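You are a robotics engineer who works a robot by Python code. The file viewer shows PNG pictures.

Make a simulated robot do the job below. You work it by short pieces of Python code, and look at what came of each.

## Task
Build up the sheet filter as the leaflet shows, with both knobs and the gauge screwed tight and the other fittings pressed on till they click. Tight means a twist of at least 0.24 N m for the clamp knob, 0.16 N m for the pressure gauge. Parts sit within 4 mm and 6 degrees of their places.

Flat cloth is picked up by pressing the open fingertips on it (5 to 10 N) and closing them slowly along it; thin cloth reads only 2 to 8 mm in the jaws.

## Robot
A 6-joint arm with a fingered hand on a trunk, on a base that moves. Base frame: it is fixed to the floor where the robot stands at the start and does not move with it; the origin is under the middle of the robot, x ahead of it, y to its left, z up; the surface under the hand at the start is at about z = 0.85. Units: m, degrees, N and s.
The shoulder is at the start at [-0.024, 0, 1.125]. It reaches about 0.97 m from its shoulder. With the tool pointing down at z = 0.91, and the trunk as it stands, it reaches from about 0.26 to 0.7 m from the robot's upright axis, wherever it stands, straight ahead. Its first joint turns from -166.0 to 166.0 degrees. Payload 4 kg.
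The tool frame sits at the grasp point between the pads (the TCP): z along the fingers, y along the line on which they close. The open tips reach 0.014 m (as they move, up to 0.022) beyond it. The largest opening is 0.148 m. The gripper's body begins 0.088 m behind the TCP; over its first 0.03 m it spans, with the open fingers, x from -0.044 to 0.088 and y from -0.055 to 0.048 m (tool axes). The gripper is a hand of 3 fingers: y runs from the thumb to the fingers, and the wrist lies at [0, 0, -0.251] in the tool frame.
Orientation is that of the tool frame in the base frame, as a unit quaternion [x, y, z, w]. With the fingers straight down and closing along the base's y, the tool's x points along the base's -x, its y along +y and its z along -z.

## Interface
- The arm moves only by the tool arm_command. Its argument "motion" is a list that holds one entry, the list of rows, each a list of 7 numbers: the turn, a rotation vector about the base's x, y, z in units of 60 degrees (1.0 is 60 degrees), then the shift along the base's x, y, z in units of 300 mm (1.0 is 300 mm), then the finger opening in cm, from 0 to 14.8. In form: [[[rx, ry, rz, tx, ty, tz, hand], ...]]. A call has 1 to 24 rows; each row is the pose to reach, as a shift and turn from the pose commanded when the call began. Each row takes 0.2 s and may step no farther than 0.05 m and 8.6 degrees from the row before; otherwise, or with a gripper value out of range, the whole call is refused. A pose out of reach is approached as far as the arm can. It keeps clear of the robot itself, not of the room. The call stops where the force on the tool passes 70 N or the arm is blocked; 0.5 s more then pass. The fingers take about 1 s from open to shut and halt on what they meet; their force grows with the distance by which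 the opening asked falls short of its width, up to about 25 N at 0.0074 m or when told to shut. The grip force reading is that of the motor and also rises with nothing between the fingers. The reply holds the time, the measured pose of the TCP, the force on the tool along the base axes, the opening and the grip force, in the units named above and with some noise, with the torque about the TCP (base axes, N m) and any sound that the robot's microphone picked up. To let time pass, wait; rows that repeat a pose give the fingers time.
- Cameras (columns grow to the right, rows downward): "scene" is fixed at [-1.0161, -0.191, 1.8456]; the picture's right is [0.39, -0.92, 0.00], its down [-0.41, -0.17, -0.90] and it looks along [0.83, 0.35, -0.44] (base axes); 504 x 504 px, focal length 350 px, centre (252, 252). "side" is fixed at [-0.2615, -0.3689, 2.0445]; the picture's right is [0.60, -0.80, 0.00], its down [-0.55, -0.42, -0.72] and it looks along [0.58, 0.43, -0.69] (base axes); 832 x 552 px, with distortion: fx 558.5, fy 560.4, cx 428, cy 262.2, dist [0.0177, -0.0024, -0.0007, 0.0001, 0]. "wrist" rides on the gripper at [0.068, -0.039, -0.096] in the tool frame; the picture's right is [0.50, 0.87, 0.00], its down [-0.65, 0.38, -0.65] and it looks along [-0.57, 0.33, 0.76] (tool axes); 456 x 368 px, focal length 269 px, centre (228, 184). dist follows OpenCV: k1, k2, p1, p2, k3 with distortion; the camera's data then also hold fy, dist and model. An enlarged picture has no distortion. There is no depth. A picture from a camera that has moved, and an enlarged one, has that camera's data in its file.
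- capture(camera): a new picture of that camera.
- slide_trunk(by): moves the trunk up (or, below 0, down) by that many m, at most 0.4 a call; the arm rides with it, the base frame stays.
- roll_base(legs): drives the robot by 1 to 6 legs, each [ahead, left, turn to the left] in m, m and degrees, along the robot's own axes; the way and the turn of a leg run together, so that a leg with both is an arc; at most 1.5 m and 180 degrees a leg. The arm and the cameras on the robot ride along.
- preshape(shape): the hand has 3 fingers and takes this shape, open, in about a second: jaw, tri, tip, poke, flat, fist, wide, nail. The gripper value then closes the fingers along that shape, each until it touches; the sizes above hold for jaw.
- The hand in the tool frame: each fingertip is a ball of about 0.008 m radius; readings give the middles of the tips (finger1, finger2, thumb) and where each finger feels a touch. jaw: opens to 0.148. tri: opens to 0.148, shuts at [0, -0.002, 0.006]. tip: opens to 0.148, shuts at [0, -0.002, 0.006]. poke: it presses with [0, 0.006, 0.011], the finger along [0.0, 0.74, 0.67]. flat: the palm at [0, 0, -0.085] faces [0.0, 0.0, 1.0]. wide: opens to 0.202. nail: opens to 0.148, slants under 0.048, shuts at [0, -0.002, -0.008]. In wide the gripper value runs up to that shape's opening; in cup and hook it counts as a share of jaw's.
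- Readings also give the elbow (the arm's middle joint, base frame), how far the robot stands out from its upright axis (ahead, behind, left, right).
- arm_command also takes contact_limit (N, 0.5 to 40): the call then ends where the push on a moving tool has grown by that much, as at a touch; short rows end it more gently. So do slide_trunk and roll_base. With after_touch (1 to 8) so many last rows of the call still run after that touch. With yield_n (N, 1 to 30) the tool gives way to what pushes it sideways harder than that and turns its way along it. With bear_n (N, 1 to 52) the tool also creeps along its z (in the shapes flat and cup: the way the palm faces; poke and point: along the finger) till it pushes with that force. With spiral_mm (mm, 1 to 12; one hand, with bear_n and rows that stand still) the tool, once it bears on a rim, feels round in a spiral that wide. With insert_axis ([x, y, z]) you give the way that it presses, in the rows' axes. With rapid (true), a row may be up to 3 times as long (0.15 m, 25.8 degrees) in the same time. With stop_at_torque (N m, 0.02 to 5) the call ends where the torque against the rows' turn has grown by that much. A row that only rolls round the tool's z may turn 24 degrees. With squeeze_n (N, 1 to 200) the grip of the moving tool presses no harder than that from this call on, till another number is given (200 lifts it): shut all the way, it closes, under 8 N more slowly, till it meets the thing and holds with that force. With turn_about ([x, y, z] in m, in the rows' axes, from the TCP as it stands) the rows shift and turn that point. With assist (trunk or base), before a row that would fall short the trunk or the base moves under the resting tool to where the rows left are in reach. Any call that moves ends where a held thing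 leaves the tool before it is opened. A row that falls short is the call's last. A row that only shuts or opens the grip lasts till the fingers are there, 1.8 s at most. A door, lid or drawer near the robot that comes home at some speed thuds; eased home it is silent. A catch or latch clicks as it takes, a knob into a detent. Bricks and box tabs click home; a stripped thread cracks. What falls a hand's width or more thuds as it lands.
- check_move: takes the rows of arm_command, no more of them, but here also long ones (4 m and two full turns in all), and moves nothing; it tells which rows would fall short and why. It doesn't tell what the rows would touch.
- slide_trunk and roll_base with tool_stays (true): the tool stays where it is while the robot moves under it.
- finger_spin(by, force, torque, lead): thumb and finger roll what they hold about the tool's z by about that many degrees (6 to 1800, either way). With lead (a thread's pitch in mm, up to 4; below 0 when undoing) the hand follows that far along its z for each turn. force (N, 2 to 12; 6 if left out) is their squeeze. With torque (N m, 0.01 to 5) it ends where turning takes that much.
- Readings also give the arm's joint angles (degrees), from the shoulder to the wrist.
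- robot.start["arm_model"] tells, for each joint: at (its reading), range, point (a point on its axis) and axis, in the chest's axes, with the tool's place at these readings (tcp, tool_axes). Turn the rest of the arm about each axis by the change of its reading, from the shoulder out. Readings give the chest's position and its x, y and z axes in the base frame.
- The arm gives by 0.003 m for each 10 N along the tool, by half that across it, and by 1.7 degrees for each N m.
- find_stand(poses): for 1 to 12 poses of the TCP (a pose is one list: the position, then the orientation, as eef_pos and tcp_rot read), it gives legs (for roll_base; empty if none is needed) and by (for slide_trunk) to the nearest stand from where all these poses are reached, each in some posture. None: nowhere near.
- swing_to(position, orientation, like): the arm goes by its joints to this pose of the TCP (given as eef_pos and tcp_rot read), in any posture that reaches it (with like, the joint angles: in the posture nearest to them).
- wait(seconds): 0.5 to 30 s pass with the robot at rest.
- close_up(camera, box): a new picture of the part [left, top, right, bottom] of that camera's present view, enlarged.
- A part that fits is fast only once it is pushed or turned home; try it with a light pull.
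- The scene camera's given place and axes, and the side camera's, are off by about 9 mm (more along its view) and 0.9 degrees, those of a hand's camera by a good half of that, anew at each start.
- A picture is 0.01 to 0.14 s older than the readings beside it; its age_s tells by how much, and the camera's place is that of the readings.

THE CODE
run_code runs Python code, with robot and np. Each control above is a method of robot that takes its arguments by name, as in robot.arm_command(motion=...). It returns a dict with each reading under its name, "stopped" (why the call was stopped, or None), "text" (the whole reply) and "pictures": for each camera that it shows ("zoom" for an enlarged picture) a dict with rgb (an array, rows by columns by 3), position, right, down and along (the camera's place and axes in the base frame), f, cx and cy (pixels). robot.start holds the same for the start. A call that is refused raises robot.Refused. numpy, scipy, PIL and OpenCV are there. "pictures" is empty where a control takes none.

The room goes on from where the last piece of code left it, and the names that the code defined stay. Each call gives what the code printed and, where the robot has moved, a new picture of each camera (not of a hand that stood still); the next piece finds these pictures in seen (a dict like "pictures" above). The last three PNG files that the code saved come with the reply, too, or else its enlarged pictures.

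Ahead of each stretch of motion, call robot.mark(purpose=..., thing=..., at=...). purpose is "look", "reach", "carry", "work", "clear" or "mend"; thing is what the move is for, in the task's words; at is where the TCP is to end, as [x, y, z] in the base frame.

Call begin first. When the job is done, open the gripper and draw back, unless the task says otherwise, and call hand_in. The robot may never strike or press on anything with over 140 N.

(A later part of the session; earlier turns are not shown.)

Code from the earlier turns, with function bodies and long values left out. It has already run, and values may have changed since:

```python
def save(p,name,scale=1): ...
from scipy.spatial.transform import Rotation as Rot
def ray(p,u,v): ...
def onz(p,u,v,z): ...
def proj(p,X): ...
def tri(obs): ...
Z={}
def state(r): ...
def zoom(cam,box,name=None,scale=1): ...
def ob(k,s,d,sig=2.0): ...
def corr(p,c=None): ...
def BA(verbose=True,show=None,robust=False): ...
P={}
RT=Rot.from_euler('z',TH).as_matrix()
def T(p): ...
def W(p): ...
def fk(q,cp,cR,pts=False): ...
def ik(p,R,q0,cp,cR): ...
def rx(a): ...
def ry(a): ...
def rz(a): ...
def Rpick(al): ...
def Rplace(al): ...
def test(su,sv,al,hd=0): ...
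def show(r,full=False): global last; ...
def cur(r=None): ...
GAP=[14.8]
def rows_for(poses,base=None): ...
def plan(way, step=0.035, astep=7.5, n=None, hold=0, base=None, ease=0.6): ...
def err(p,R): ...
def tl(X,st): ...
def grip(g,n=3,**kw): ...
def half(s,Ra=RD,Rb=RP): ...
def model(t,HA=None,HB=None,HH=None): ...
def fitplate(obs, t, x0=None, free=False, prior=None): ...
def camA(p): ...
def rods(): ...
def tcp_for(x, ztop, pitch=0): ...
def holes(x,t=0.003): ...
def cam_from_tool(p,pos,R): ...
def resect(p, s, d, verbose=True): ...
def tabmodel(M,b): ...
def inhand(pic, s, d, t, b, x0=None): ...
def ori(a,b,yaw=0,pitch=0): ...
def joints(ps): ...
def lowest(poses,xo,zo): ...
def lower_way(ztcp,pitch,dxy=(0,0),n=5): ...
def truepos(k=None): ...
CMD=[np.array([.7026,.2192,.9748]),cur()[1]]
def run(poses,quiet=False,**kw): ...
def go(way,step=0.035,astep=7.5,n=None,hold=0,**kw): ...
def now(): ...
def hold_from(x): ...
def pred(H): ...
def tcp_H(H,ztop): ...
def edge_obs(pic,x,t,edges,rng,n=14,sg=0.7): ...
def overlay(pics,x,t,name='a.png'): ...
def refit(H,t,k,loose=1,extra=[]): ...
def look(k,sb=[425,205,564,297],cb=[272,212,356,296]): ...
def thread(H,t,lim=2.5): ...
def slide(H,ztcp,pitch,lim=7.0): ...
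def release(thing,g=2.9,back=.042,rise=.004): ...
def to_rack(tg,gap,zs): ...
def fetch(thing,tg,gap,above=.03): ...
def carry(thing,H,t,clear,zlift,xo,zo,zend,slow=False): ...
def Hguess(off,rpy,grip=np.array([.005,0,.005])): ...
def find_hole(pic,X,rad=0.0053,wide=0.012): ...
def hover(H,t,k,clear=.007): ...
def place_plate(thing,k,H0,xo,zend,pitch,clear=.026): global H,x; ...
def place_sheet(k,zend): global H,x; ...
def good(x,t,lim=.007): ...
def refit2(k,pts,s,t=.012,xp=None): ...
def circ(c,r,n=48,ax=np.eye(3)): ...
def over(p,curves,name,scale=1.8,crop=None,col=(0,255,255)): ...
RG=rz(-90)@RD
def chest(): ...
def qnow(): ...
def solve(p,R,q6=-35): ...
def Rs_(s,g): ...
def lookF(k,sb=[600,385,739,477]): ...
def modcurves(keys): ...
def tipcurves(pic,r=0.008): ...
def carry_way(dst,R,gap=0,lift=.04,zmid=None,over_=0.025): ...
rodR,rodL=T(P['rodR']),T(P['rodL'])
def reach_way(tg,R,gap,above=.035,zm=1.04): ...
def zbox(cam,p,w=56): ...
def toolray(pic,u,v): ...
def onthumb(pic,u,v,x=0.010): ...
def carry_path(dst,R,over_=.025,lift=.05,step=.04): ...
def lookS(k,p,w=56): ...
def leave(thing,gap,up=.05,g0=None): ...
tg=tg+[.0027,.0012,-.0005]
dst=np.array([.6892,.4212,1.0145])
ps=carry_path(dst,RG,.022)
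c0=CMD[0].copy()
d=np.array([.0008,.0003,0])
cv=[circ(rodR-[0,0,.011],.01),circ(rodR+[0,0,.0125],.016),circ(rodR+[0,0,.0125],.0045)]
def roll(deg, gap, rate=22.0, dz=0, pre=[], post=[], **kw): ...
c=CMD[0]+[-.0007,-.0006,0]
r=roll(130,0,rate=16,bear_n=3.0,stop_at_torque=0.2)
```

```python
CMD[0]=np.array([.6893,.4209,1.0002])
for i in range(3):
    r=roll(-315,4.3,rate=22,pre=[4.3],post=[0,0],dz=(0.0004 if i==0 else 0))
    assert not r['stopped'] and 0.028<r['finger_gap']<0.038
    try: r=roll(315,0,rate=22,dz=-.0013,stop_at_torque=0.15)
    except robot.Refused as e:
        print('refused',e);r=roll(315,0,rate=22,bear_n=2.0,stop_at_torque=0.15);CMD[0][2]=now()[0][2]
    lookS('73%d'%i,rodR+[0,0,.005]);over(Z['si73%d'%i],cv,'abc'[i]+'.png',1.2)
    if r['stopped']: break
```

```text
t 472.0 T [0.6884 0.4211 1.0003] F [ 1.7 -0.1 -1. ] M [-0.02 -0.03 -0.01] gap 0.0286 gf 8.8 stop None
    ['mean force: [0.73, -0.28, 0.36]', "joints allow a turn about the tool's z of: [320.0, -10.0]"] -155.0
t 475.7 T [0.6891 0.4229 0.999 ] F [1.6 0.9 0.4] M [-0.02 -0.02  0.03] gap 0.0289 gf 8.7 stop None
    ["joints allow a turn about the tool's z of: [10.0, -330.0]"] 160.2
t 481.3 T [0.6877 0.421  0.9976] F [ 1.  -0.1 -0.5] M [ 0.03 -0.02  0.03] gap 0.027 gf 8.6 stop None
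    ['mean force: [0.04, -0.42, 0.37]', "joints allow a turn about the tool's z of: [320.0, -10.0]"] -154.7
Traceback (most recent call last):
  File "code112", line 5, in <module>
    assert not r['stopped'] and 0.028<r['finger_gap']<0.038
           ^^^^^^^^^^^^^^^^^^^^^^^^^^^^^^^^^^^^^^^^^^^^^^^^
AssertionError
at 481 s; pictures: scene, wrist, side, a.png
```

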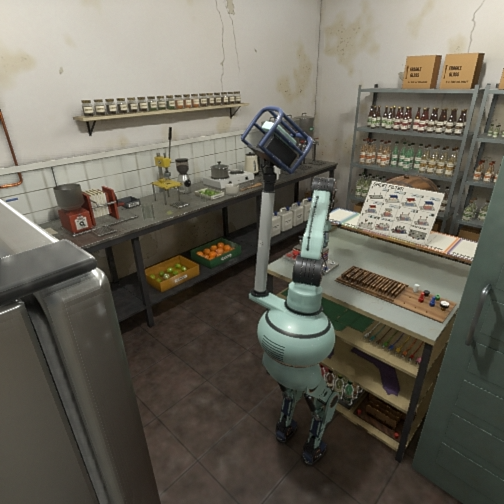

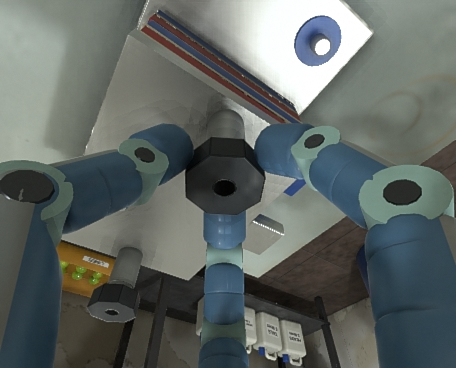

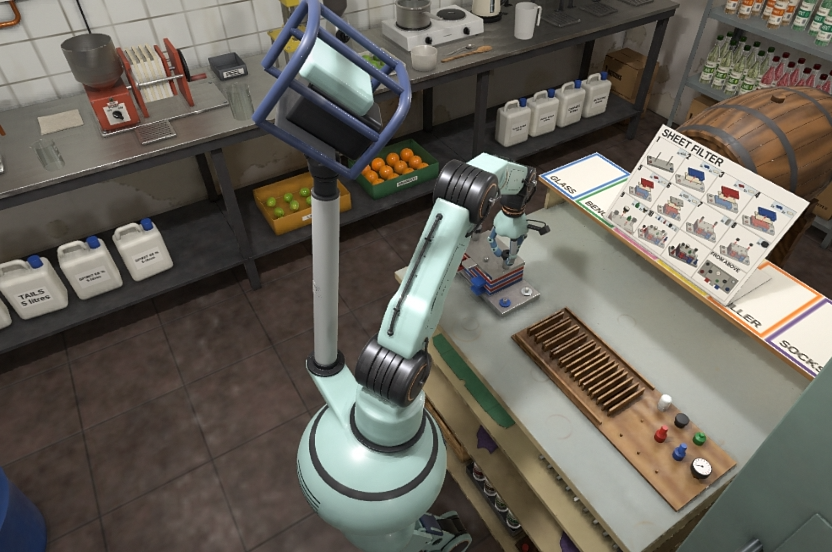

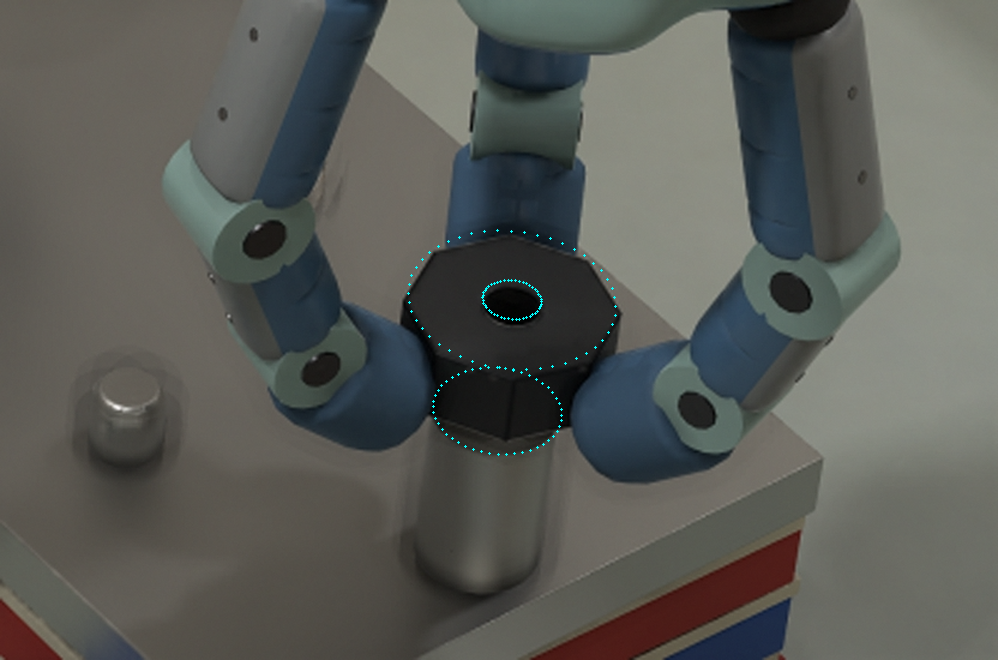

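```python
for i in range(3):
    if i>0:
        r=roll(-315,4.3,rate=22,pre=[4.3],post=[0,0],dz=0.0003)
        assert not r['stopped'] and 0.022<r['finger_gap']<0.038
    r=roll(315,0,rate=22 if i<2 else 16,dz=-.0011,stop_at_torque=0.15)
    lookS('74%d'%i,rodR+[0,0,.005]);over(Z['si74%d'%i],cv,'abc'[i]+'.png',1.2)
    if r['stopped']: break
```

```text
t 485.1 T [0.6884 0.4197 0.9967] F [ 0.1 -1.  -0.2] M [-0.03 -0.02  0.05] gap 0.0275 gf 8.3 stop None
    ["joints allow a turn about the tool's z of: [10.0, -330.0]"] 159.9
t 490.8 T [0.6894 0.421  0.9988] F [ 1.  -0.5  0.3] M [-0.01 -0.05  0.  ] gap 0.0276 gf 8.2 stop None
    ['mean force: [0.95, -0.59, 0.63]', "joints allow a turn about the tool's z of: [320.0, -10.0]"] -154.8
t 494.5 T [0.6889 0.4205 0.9961] F [ 0.3 -3.   0.3] M [-0.02 -0.04  0.01] gap 0.0277 gf 10.4 stop None
    ["joints allow a turn about the tool's z of: [10.0, -330.0]"] 160.1
t 500.3 T [0.6901 0.4206 0.9961] F [ 1.4 -1.2  0.1] M [-0.01  0.02 -0.03] gap 0.0283 gf 8.5 stop None
    ['mean force: [0.31, -0.67, 0.46]', "joints allow a turn about the tool's z of: [320.0, -10.0]"] -155.0
t 504.8 T [0.6898 0.4203 0.9962] F [ 2.  -2.4 -0.5] M [-0.01 -0.03  0.02] gap 0.0271 gf 11.4 stop None
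    ["joints allow a turn about the tool's z of: [10.0, -330.0]"] 160.5
at 505 s; pictures: scene, wrist, side, a.png, b.png, c.png
```

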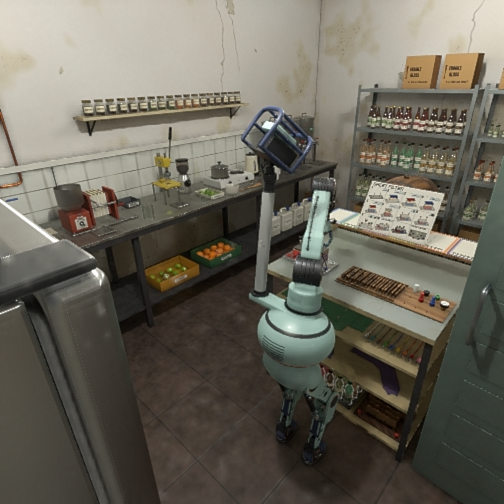

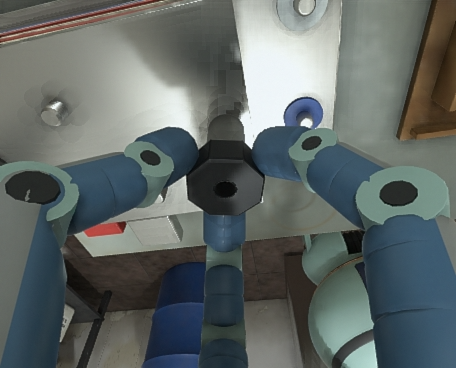

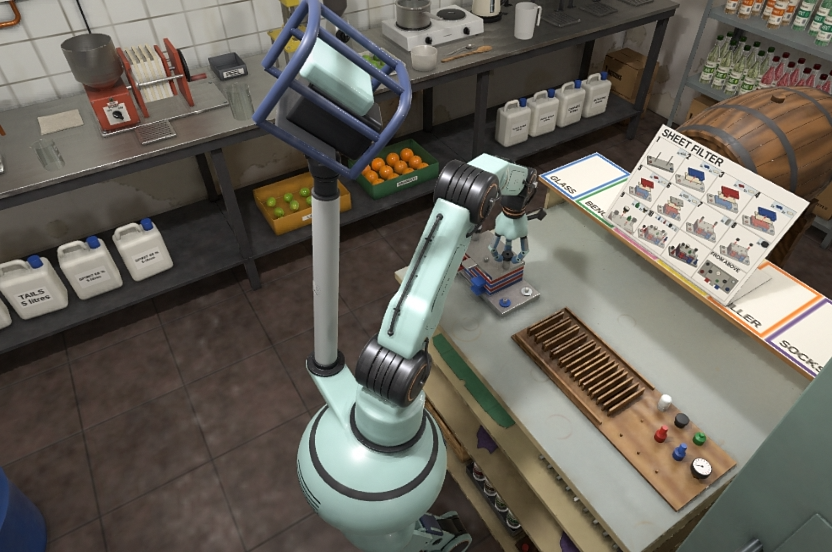

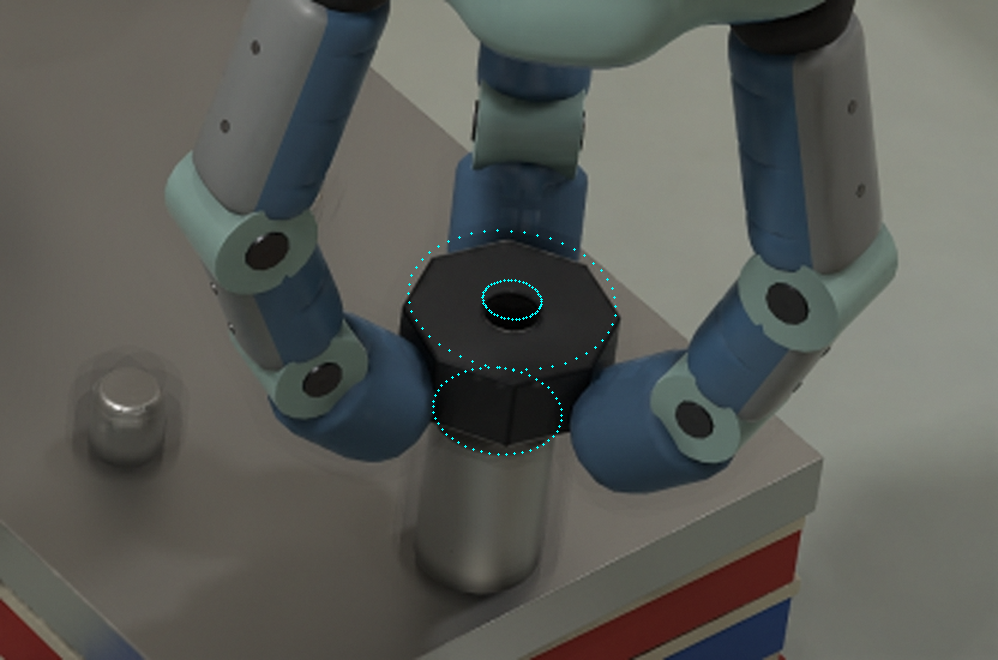

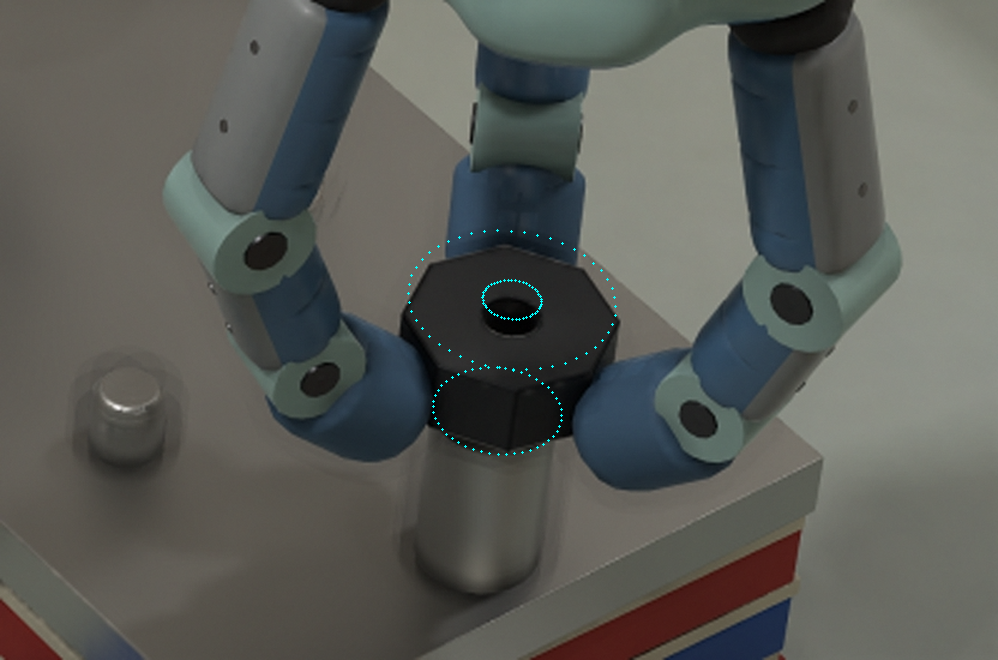

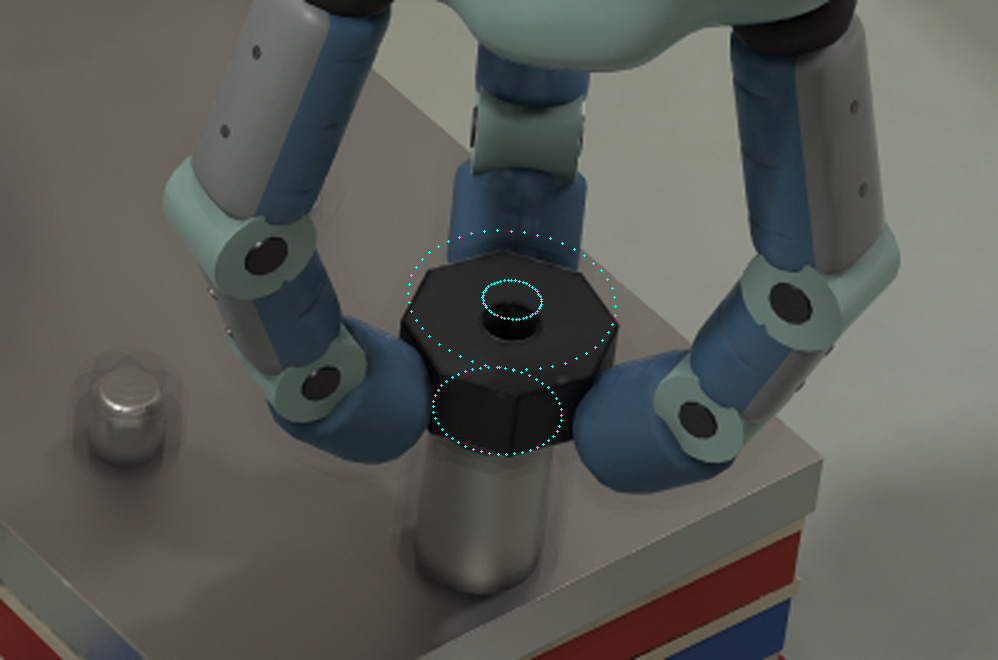

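```python
r=roll(-315,4.3,rate=22,pre=[4.3],post=[0,0,0],dz=-0.0003,squeeze_n=25)
assert not r['stopped'] and 0.022<r['finger_gap']<0.038
r=roll(270,0,rate=12,dz=-.0008,stop_at_torque=0.12)
print(r['text'])
lookS('75',rodR+[0,0,.005]);over(Z['si75'],cv,'a.png',1.2);save(Z['w75'],'b.png',2)
```

```text
t 511.2 T [0.6906 0.4201 0.995 ] F [ 1.2 -1.8 -0.1] M [ 0.   -0.03 -0.02] gap 0.0281 gf 17.4 stop None
    ['mean force: [0.24, -0.91, -0.01]', "joints allow a turn about the tool's z of: [320.0, -10.0]"] -154.9
t 514.0 T [0.6876 0.421  0.9955] F [-0.8 -2.1  0.7] M [-0.04 -0.    0.05] gap 0.0276 gf 25.5 stop stopped in row 11: the torque grew by the amount asked; the commanded pose is now the measured one
    ["joints allow a turn about the tool's z of: [210.0, -130.0]"] -42.6
t: 514.0
eef_pos: [0.7928, 0.1466, 0.9955]
tcp_rot: [0.329, 0.944, -0.002, 0.001]
wrist_force: [-1.5, -1.7, 0.7]
torque: [-0.04, 0.01, 0.05]
finger_gap: 0.0276
gripper_force: 25.5
shape: tip
fingertips: [[0.0179, 0.0098, 0.0053], [-0.0177, 0.0098, 0.0047], [-0.0003, -0.0209, 0.0044]]
touch: [[0.0131, 0.0082, 0.0048], [-0.0149, 0.0071, 0.0054], [-0.0003, -0.0153, 0.0053]]
joint angles: [-27.3, 29.1, 0.0, 87.9, -4.4, 56.4, -42.6]
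elbow: [0.4909, 0.1007, 1.4071]
joints allow a turn about the tool's z of: [210.0, -130.0]
trunk travel left (down, up): [-0.275, 0.042]
robot x, y, heading: [0.2622, 0.0803, -20.5]
stands out: [0.54, 0.278, 0.36, 0.26]
chest position: [0.2097, 0.1001, 1.1298]
chest axes: [[0.9286, -0.3468, -0.1322], [0.3499, 0.9368, 0.0001], [0.1238, -0.0464, 0.9912]]
stops so far: 1
stopped in row 11: the torque grew by the amount asked; the commanded pose is now the measured one
at 514 s; pictures: scene, wrist, side, a.png, b.png
```

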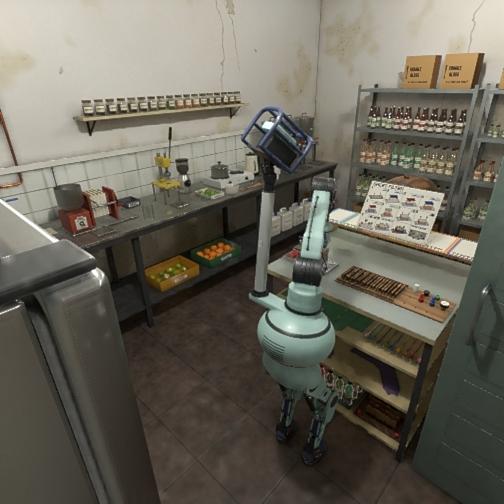

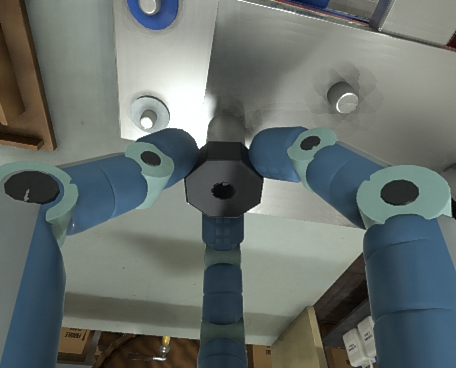

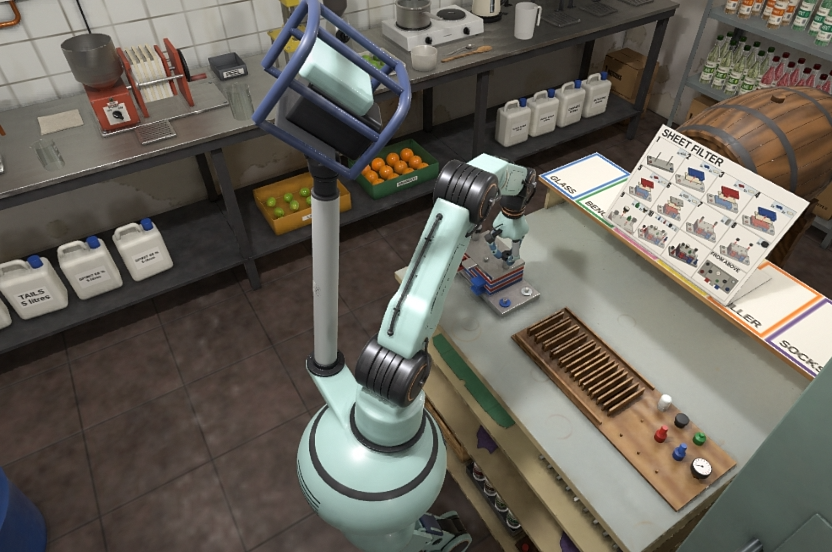

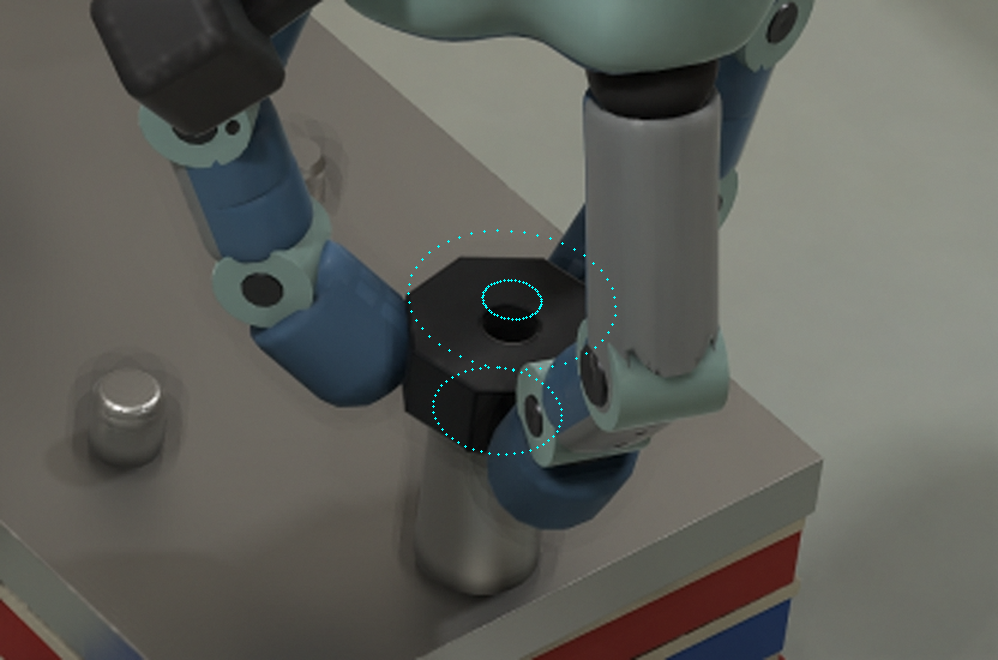

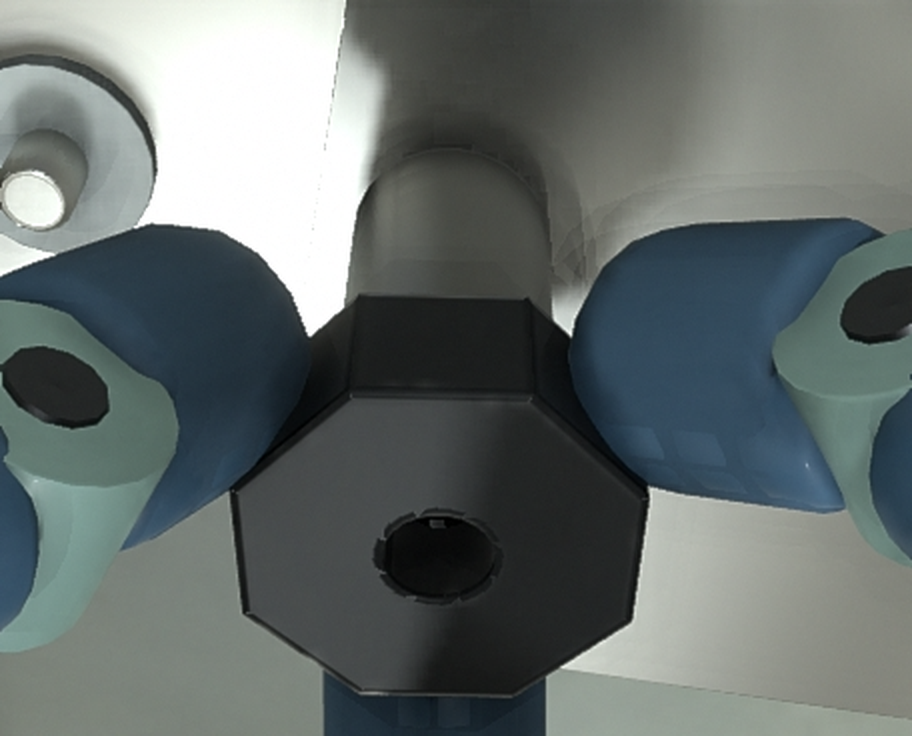

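```python
r=roll(92,0,rate=4,stop_at_torque=0.29)
print(r['text'])
if r['stopped']:
    w=robot.wait(seconds=0.5) if False else None
lookS('76',rodR+[0,0,.005]);over(Z['si76'],cv,'a.png',1.2);save(Z['w76'],'b.png',2)
```

```text
t 519.8 T [0.6876 0.4215 0.9954] F [-1.  -0.2 -0.5] M [-0.03  0.02  0.34] gap 0.0275 gf 25.3 stop stopped in row 13: the torque grew by the amount asked; the commanded pose is now the measured one
    ["joints allow a turn about the tool's z of: [160.0, -170.0]"] 4.6
t: 519.8
eef_pos: [0.793, 0.1471, 0.9954]
tcp_rot: [0.677, 0.736, -0.002, 0.003]
wrist_force: [-1.0, 0.2, -0.5]
torque: [-0.02, 0.03, 0.34]
finger_gap: 0.0275
gripper_force: 25.3
shape: tip
fingertips: [[0.0179, 0.0098, 0.0053], [-0.0187, 0.0098, 0.0057], [-0.0002, -0.0203, 0.0051]]
touch: [[0.0125, 0.0082, 0.0059], [-0.0144, 0.0086, 0.0059], [-0.0011, -0.0162, 0.0047]]
joint angles: [-27.4, 29.1, 0.0, 87.9, -4.6, 56.3, 4.6]
elbow: [0.4909, 0.1007, 1.4071]
joints allow a turn about the tool's z of: [160.0, -170.0]
trunk travel left (down, up): [-0.275, 0.042]
robot x, y, heading: [0.2622, 0.0802, -20.5]
stands out: [0.533, 0.278, 0.36, 0.26]
chest position: [0.2098, 0.1002, 1.1298]
chest axes: [[0.9285, -0.3469, -0.1322], [0.35, 0.9368, -0.0001], [0.1239, -0.0462, 0.9912]]
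stops so far: 1
stopped in row 13: the torque grew by the amount asked; the commanded pose is now the measured one
at 520 s; pictures: scene, wrist, side, a.png, b.png
```

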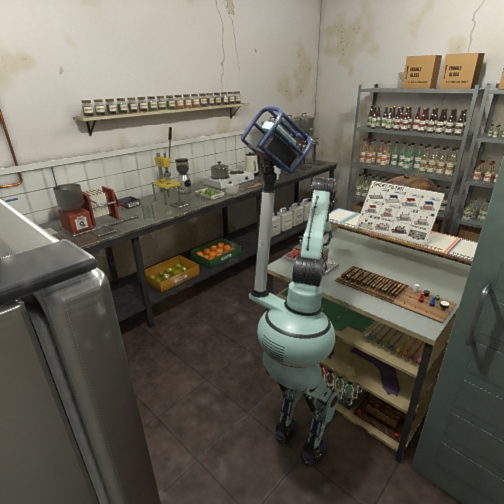

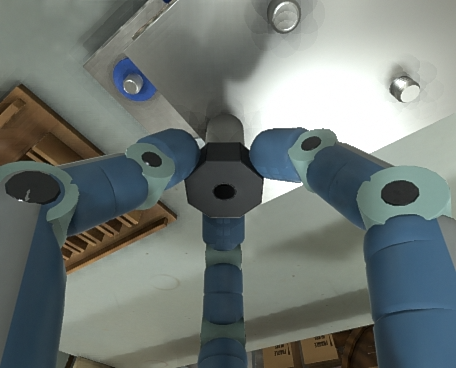

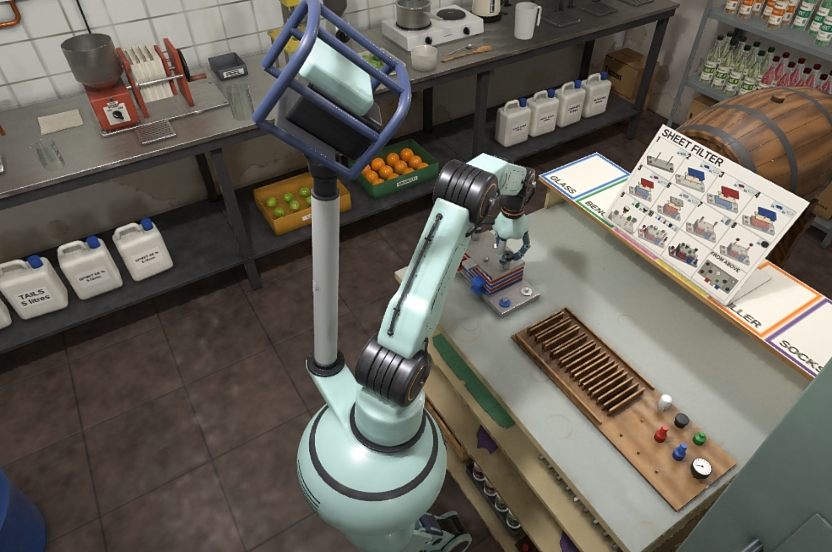

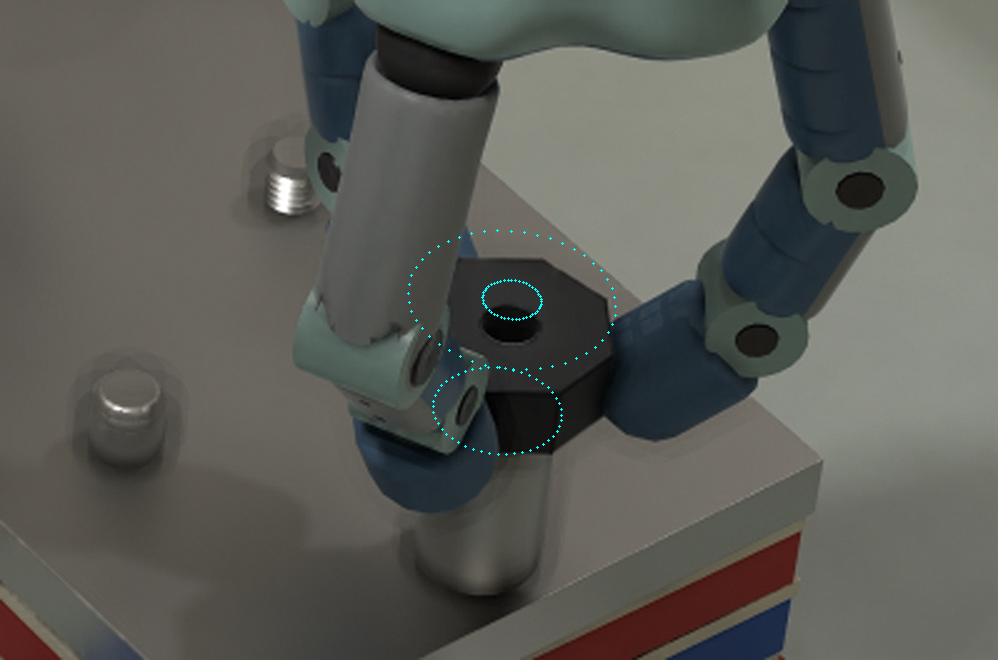

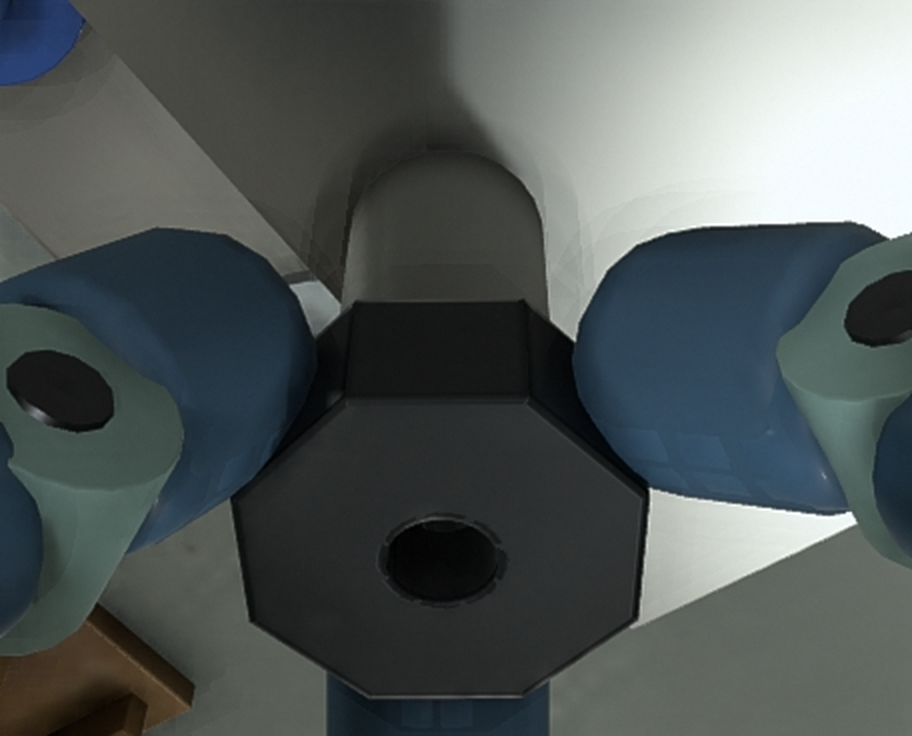

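```python
Z['w76f']=zoom('wrist',[0,0,456,368],'a.png',2.6)
Z['lf']=zoom('side',[640,215,779,307],'b.png',1.8)
Z['si76f']=zoom('side',[425,215,564,307],'c.png',1.5)
```

```text
at 520 s; pictures: a.png, b.png, c.png
```

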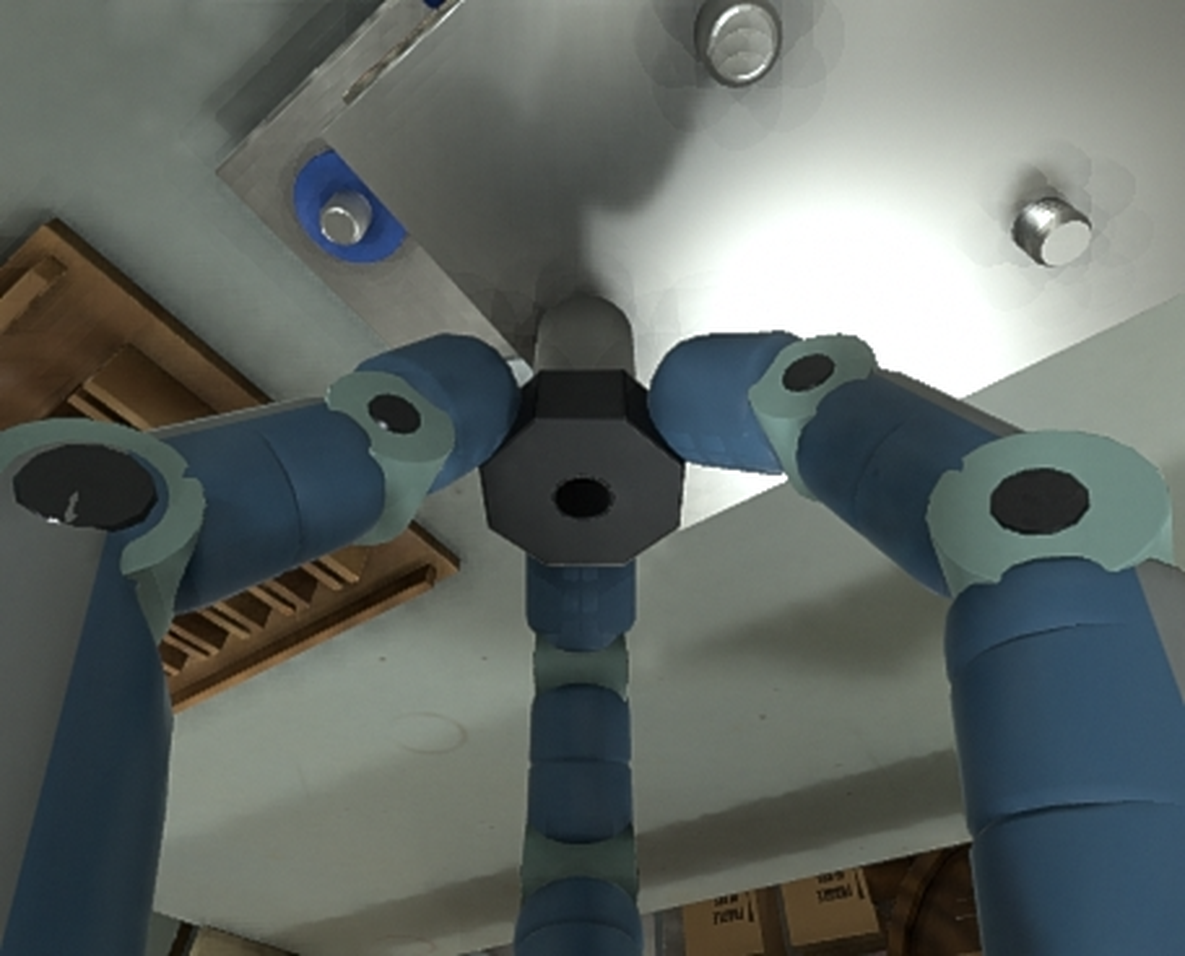

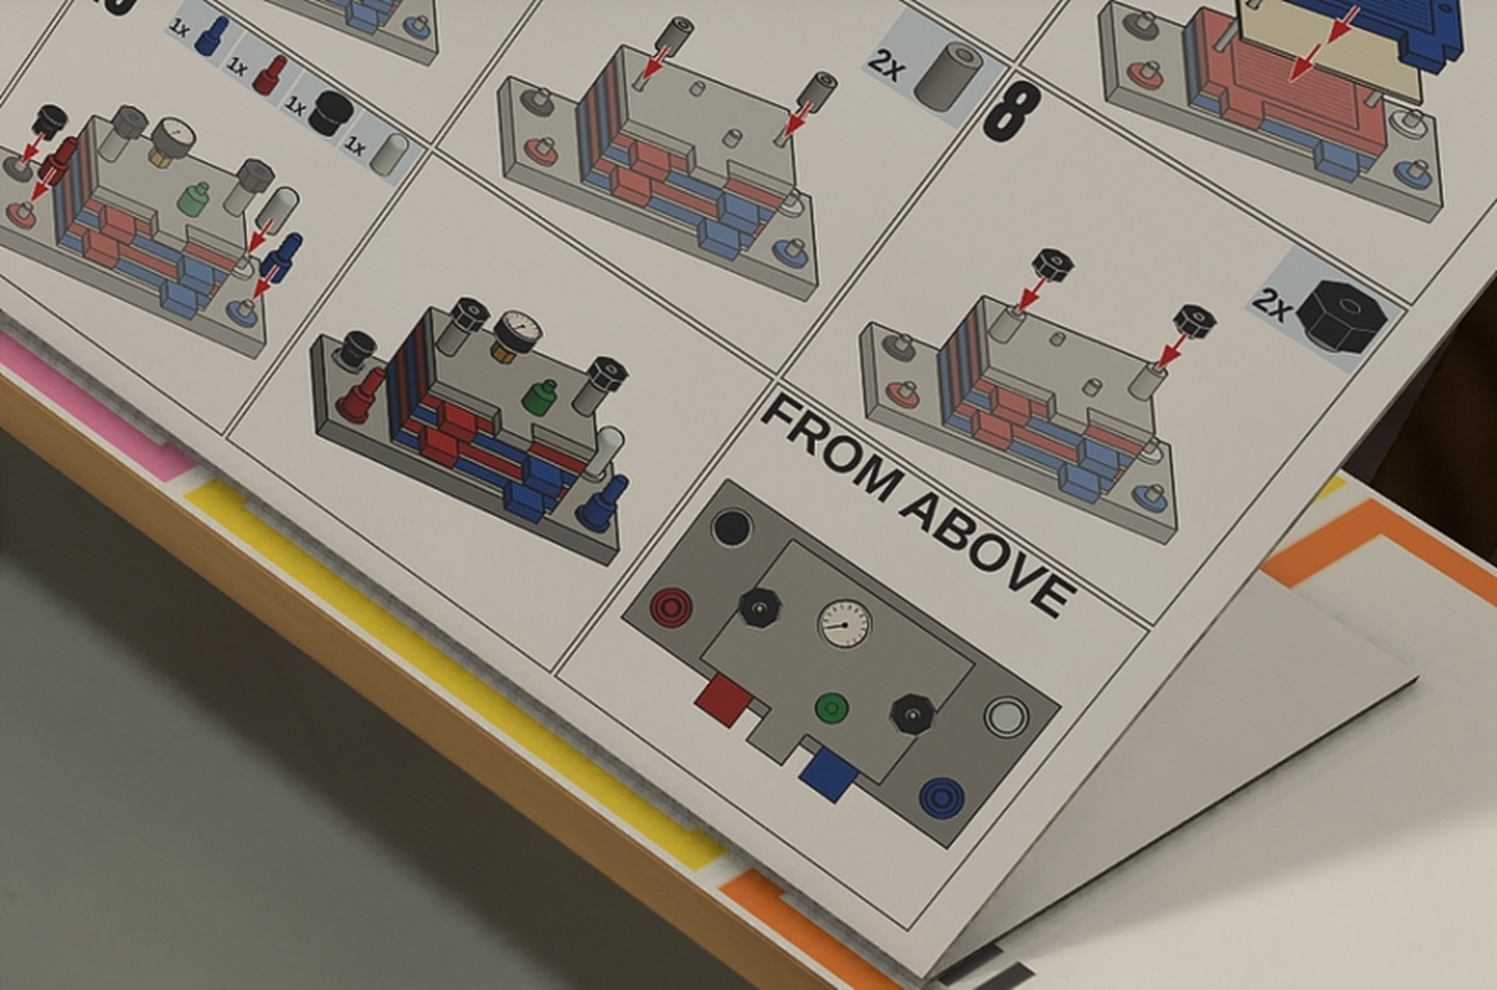

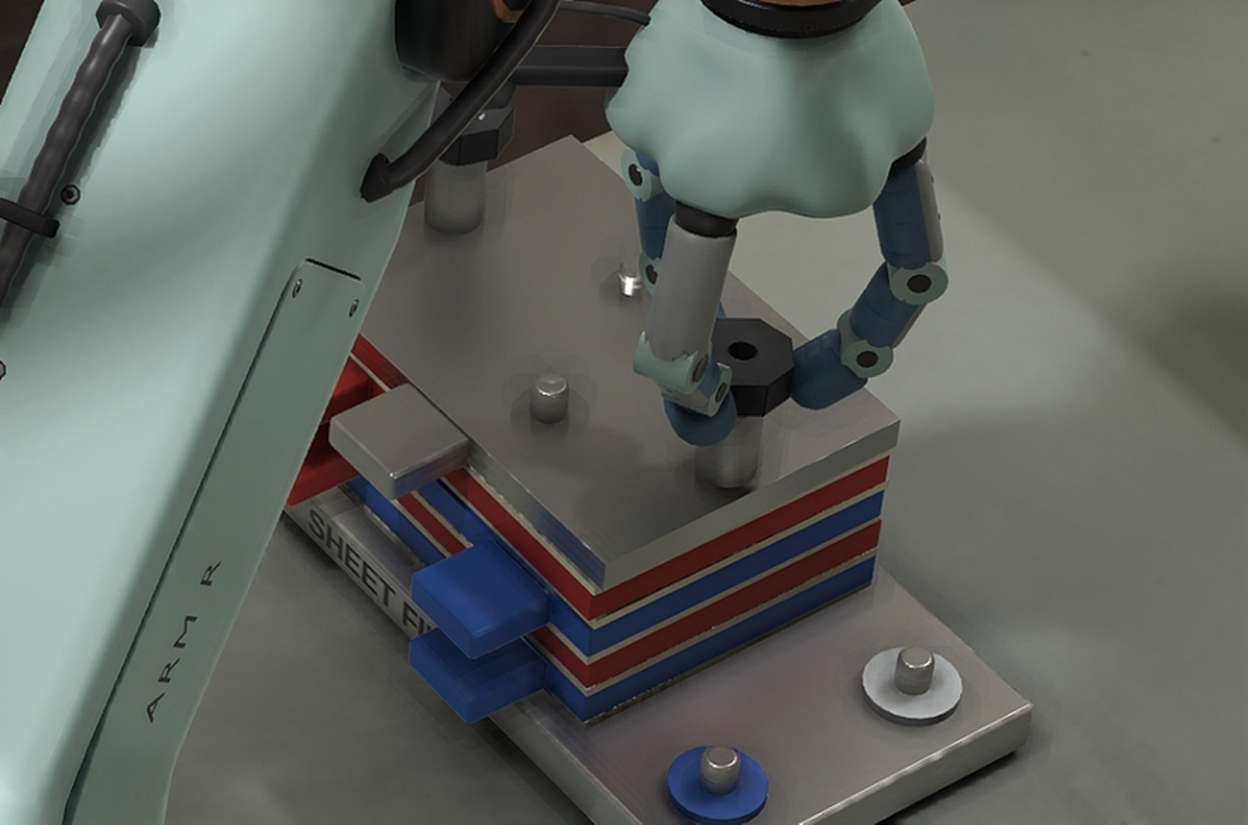

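```python
qw=corr(Z['w76f']);qs=corr(Z['si68f']);qs2=corr(Z['si76f'])
for nm,a,b in [('vent',(741,43),(477,409)),('gstud',(1066,240),(550,306))]:
    X,e=tri([(qw,a[0]/2.6,a[1]/2.6),(qs,b[0]/1.3,b[1]/1.3)]);print(nm,T(X),e)
X,e=tri([(qw,584/2.6,497/2.6),(qs2,742/1.5,350/1.5)]);print('knobR',T(X),e,rodR)
X,e=tri([(qw,339/2.6,226/2.6),(qs2,720/1.5,757/1.5)]);print('sblue',T(X),e,T(P['sblue']))
X,e=tri([(qw,321/2.6,133/2.6),(qs2,607/1.5,567/1.5)]);print('plate FR',T(X),e)
for z in (.948,.949):
    print([T(onz(qs2,u/1.5,v/1.5,z)).round(4) for u,v in [(607,567),(900,418),(572,134)]],T(onz(qs,247/1.3,305/1.3,z)))
print('vent/gauge on z',T(onz(qs,477/1.3,409/1.3,.9585)),T(onz(qs,550/1.3,306/1.3,.9585)))
print('tabs',[T(onz(qs2,u/1.5,v/1.5,.9225)).round(4) for u,v in [(412,580),(470,628),(549,596),(490,545)]])
print('base',[T(onz(qs2,u/1.5,v/1.5,.872)).round(4) for u,v in [(1031,707),(586,724)]],T(P['bFR']),T(P['bBR']),T(P['bFL']))
```

```text
vent [0.6553 0.4703 0.961 ] [0.0005751070314026656, 0.0005751070314027845]
gstud [0.7154 0.505  0.9566] [0.0006840184832065437, 0.0006840184832068881]
knobR [0.6891 0.4208 0.9962] [0.0005593709303495511, 0.0005593709303497335] [0.6889 0.42   0.9895]
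sblue [0.6497 0.3641 0.887 ] [0.00025646832355375994, 0.00025646832355364594] [0.6504 0.3642 0.8865]
plate FR [0.6301 0.405  0.9468] [0.0005012820292335014, 0.0005012820292335193]
[array([0.6298, 0.4039, 0.948 ]), array([0.7492, 0.4083, 0.948 ]), array([0.7449, 0.577 , 0.948 ])] [0.6257 0.5743 0.948 ]
[array([0.6291, 0.4031, 0.949 ]), array([0.7484, 0.4075, 0.949 ]), array([0.7442, 0.5761, 0.949 ])] [0.6251 0.5734 0.949 ]
vent/gauge on z [0.6577 0.4722 0.9585] [0.7149 0.5037 0.9585]
tabs [array([0.5915, 0.4513, 0.9225]), array([0.5946, 0.4244, 0.9225]), array([0.6238, 0.4227, 0.9225]), array([0.6215, 0.451 , 0.9225])]
base [array([0.7577, 0.3388, 0.872 ]), array([0.6324, 0.4086, 0.872 ])] [0.6211 0.3366 0.8721] [0.7576 0.3391 0.872 ] [0.6145 0.6429 0.8721]
at 520 s; pictures: none, as the robot has not moved
```

```python
def handpts(g,dense=5):
    # g: opening in m -> list of (point in tool frame, radius)
    rt=.008+g/2
    ch=[(rt,.006,.009),(rt+.0135,-.011,.0115),(.0455+.30*g,-.040,.0125),(.040,-.090,.011)]
    out=[]
    for a in (-90,30,150):
        d=np.array([np.cos(np.radians(a)),np.sin(np.radians(a)),0])
        for A,B in zip(ch,ch[1:]):
            for s in np.linspace(0,1,dense,endpoint=False):
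                r_,z_,w_=np.array(A)*(1-s)+np.array(B)*s;out.append((d*r_+[0,0,z_],w_))
    if dense>1:
        for a in range(0,360,30):
            for z_ in (-.098,-.115): out.append((np.array([.038*np.cos(np.radians(a)),.038*np.sin(np.radians(a)),z_]),.012))
        out.append((np.array([.068,-.039,-.102]),.022))
    return out
def handcurves(pic,p,R,g,dense=1):
    q=corr(pic);cv=[]
    for t,w_ in handpts(g,dense):
        c=W(p+R@t);d=c-q['position'];d/=np.linalg.norm(d);a=np.cross(d,[0,0,1]);a/=np.linalg.norm(a);b=np.cross(d,a)
        cv.append(circ(T(c),w_,24,RT.T@np.stack([a,b,d],1)))
    return cv
p,R=now()
over(Z['si76f'],handcurves(Z['si76f'],np.array([.6889,.4205,p[2]]),R,.026),'a.png',3,crop=[380,0,700,340])
st=Z['si59']['st'];over(Z['si59'],handcurves(Z['si59'],T(st['pos']),RT.T@st['R'],.045),'b.png',2.5,crop=[120,0,560,260])
```

```text
at 520 s; pictures: a.png, b.png
```

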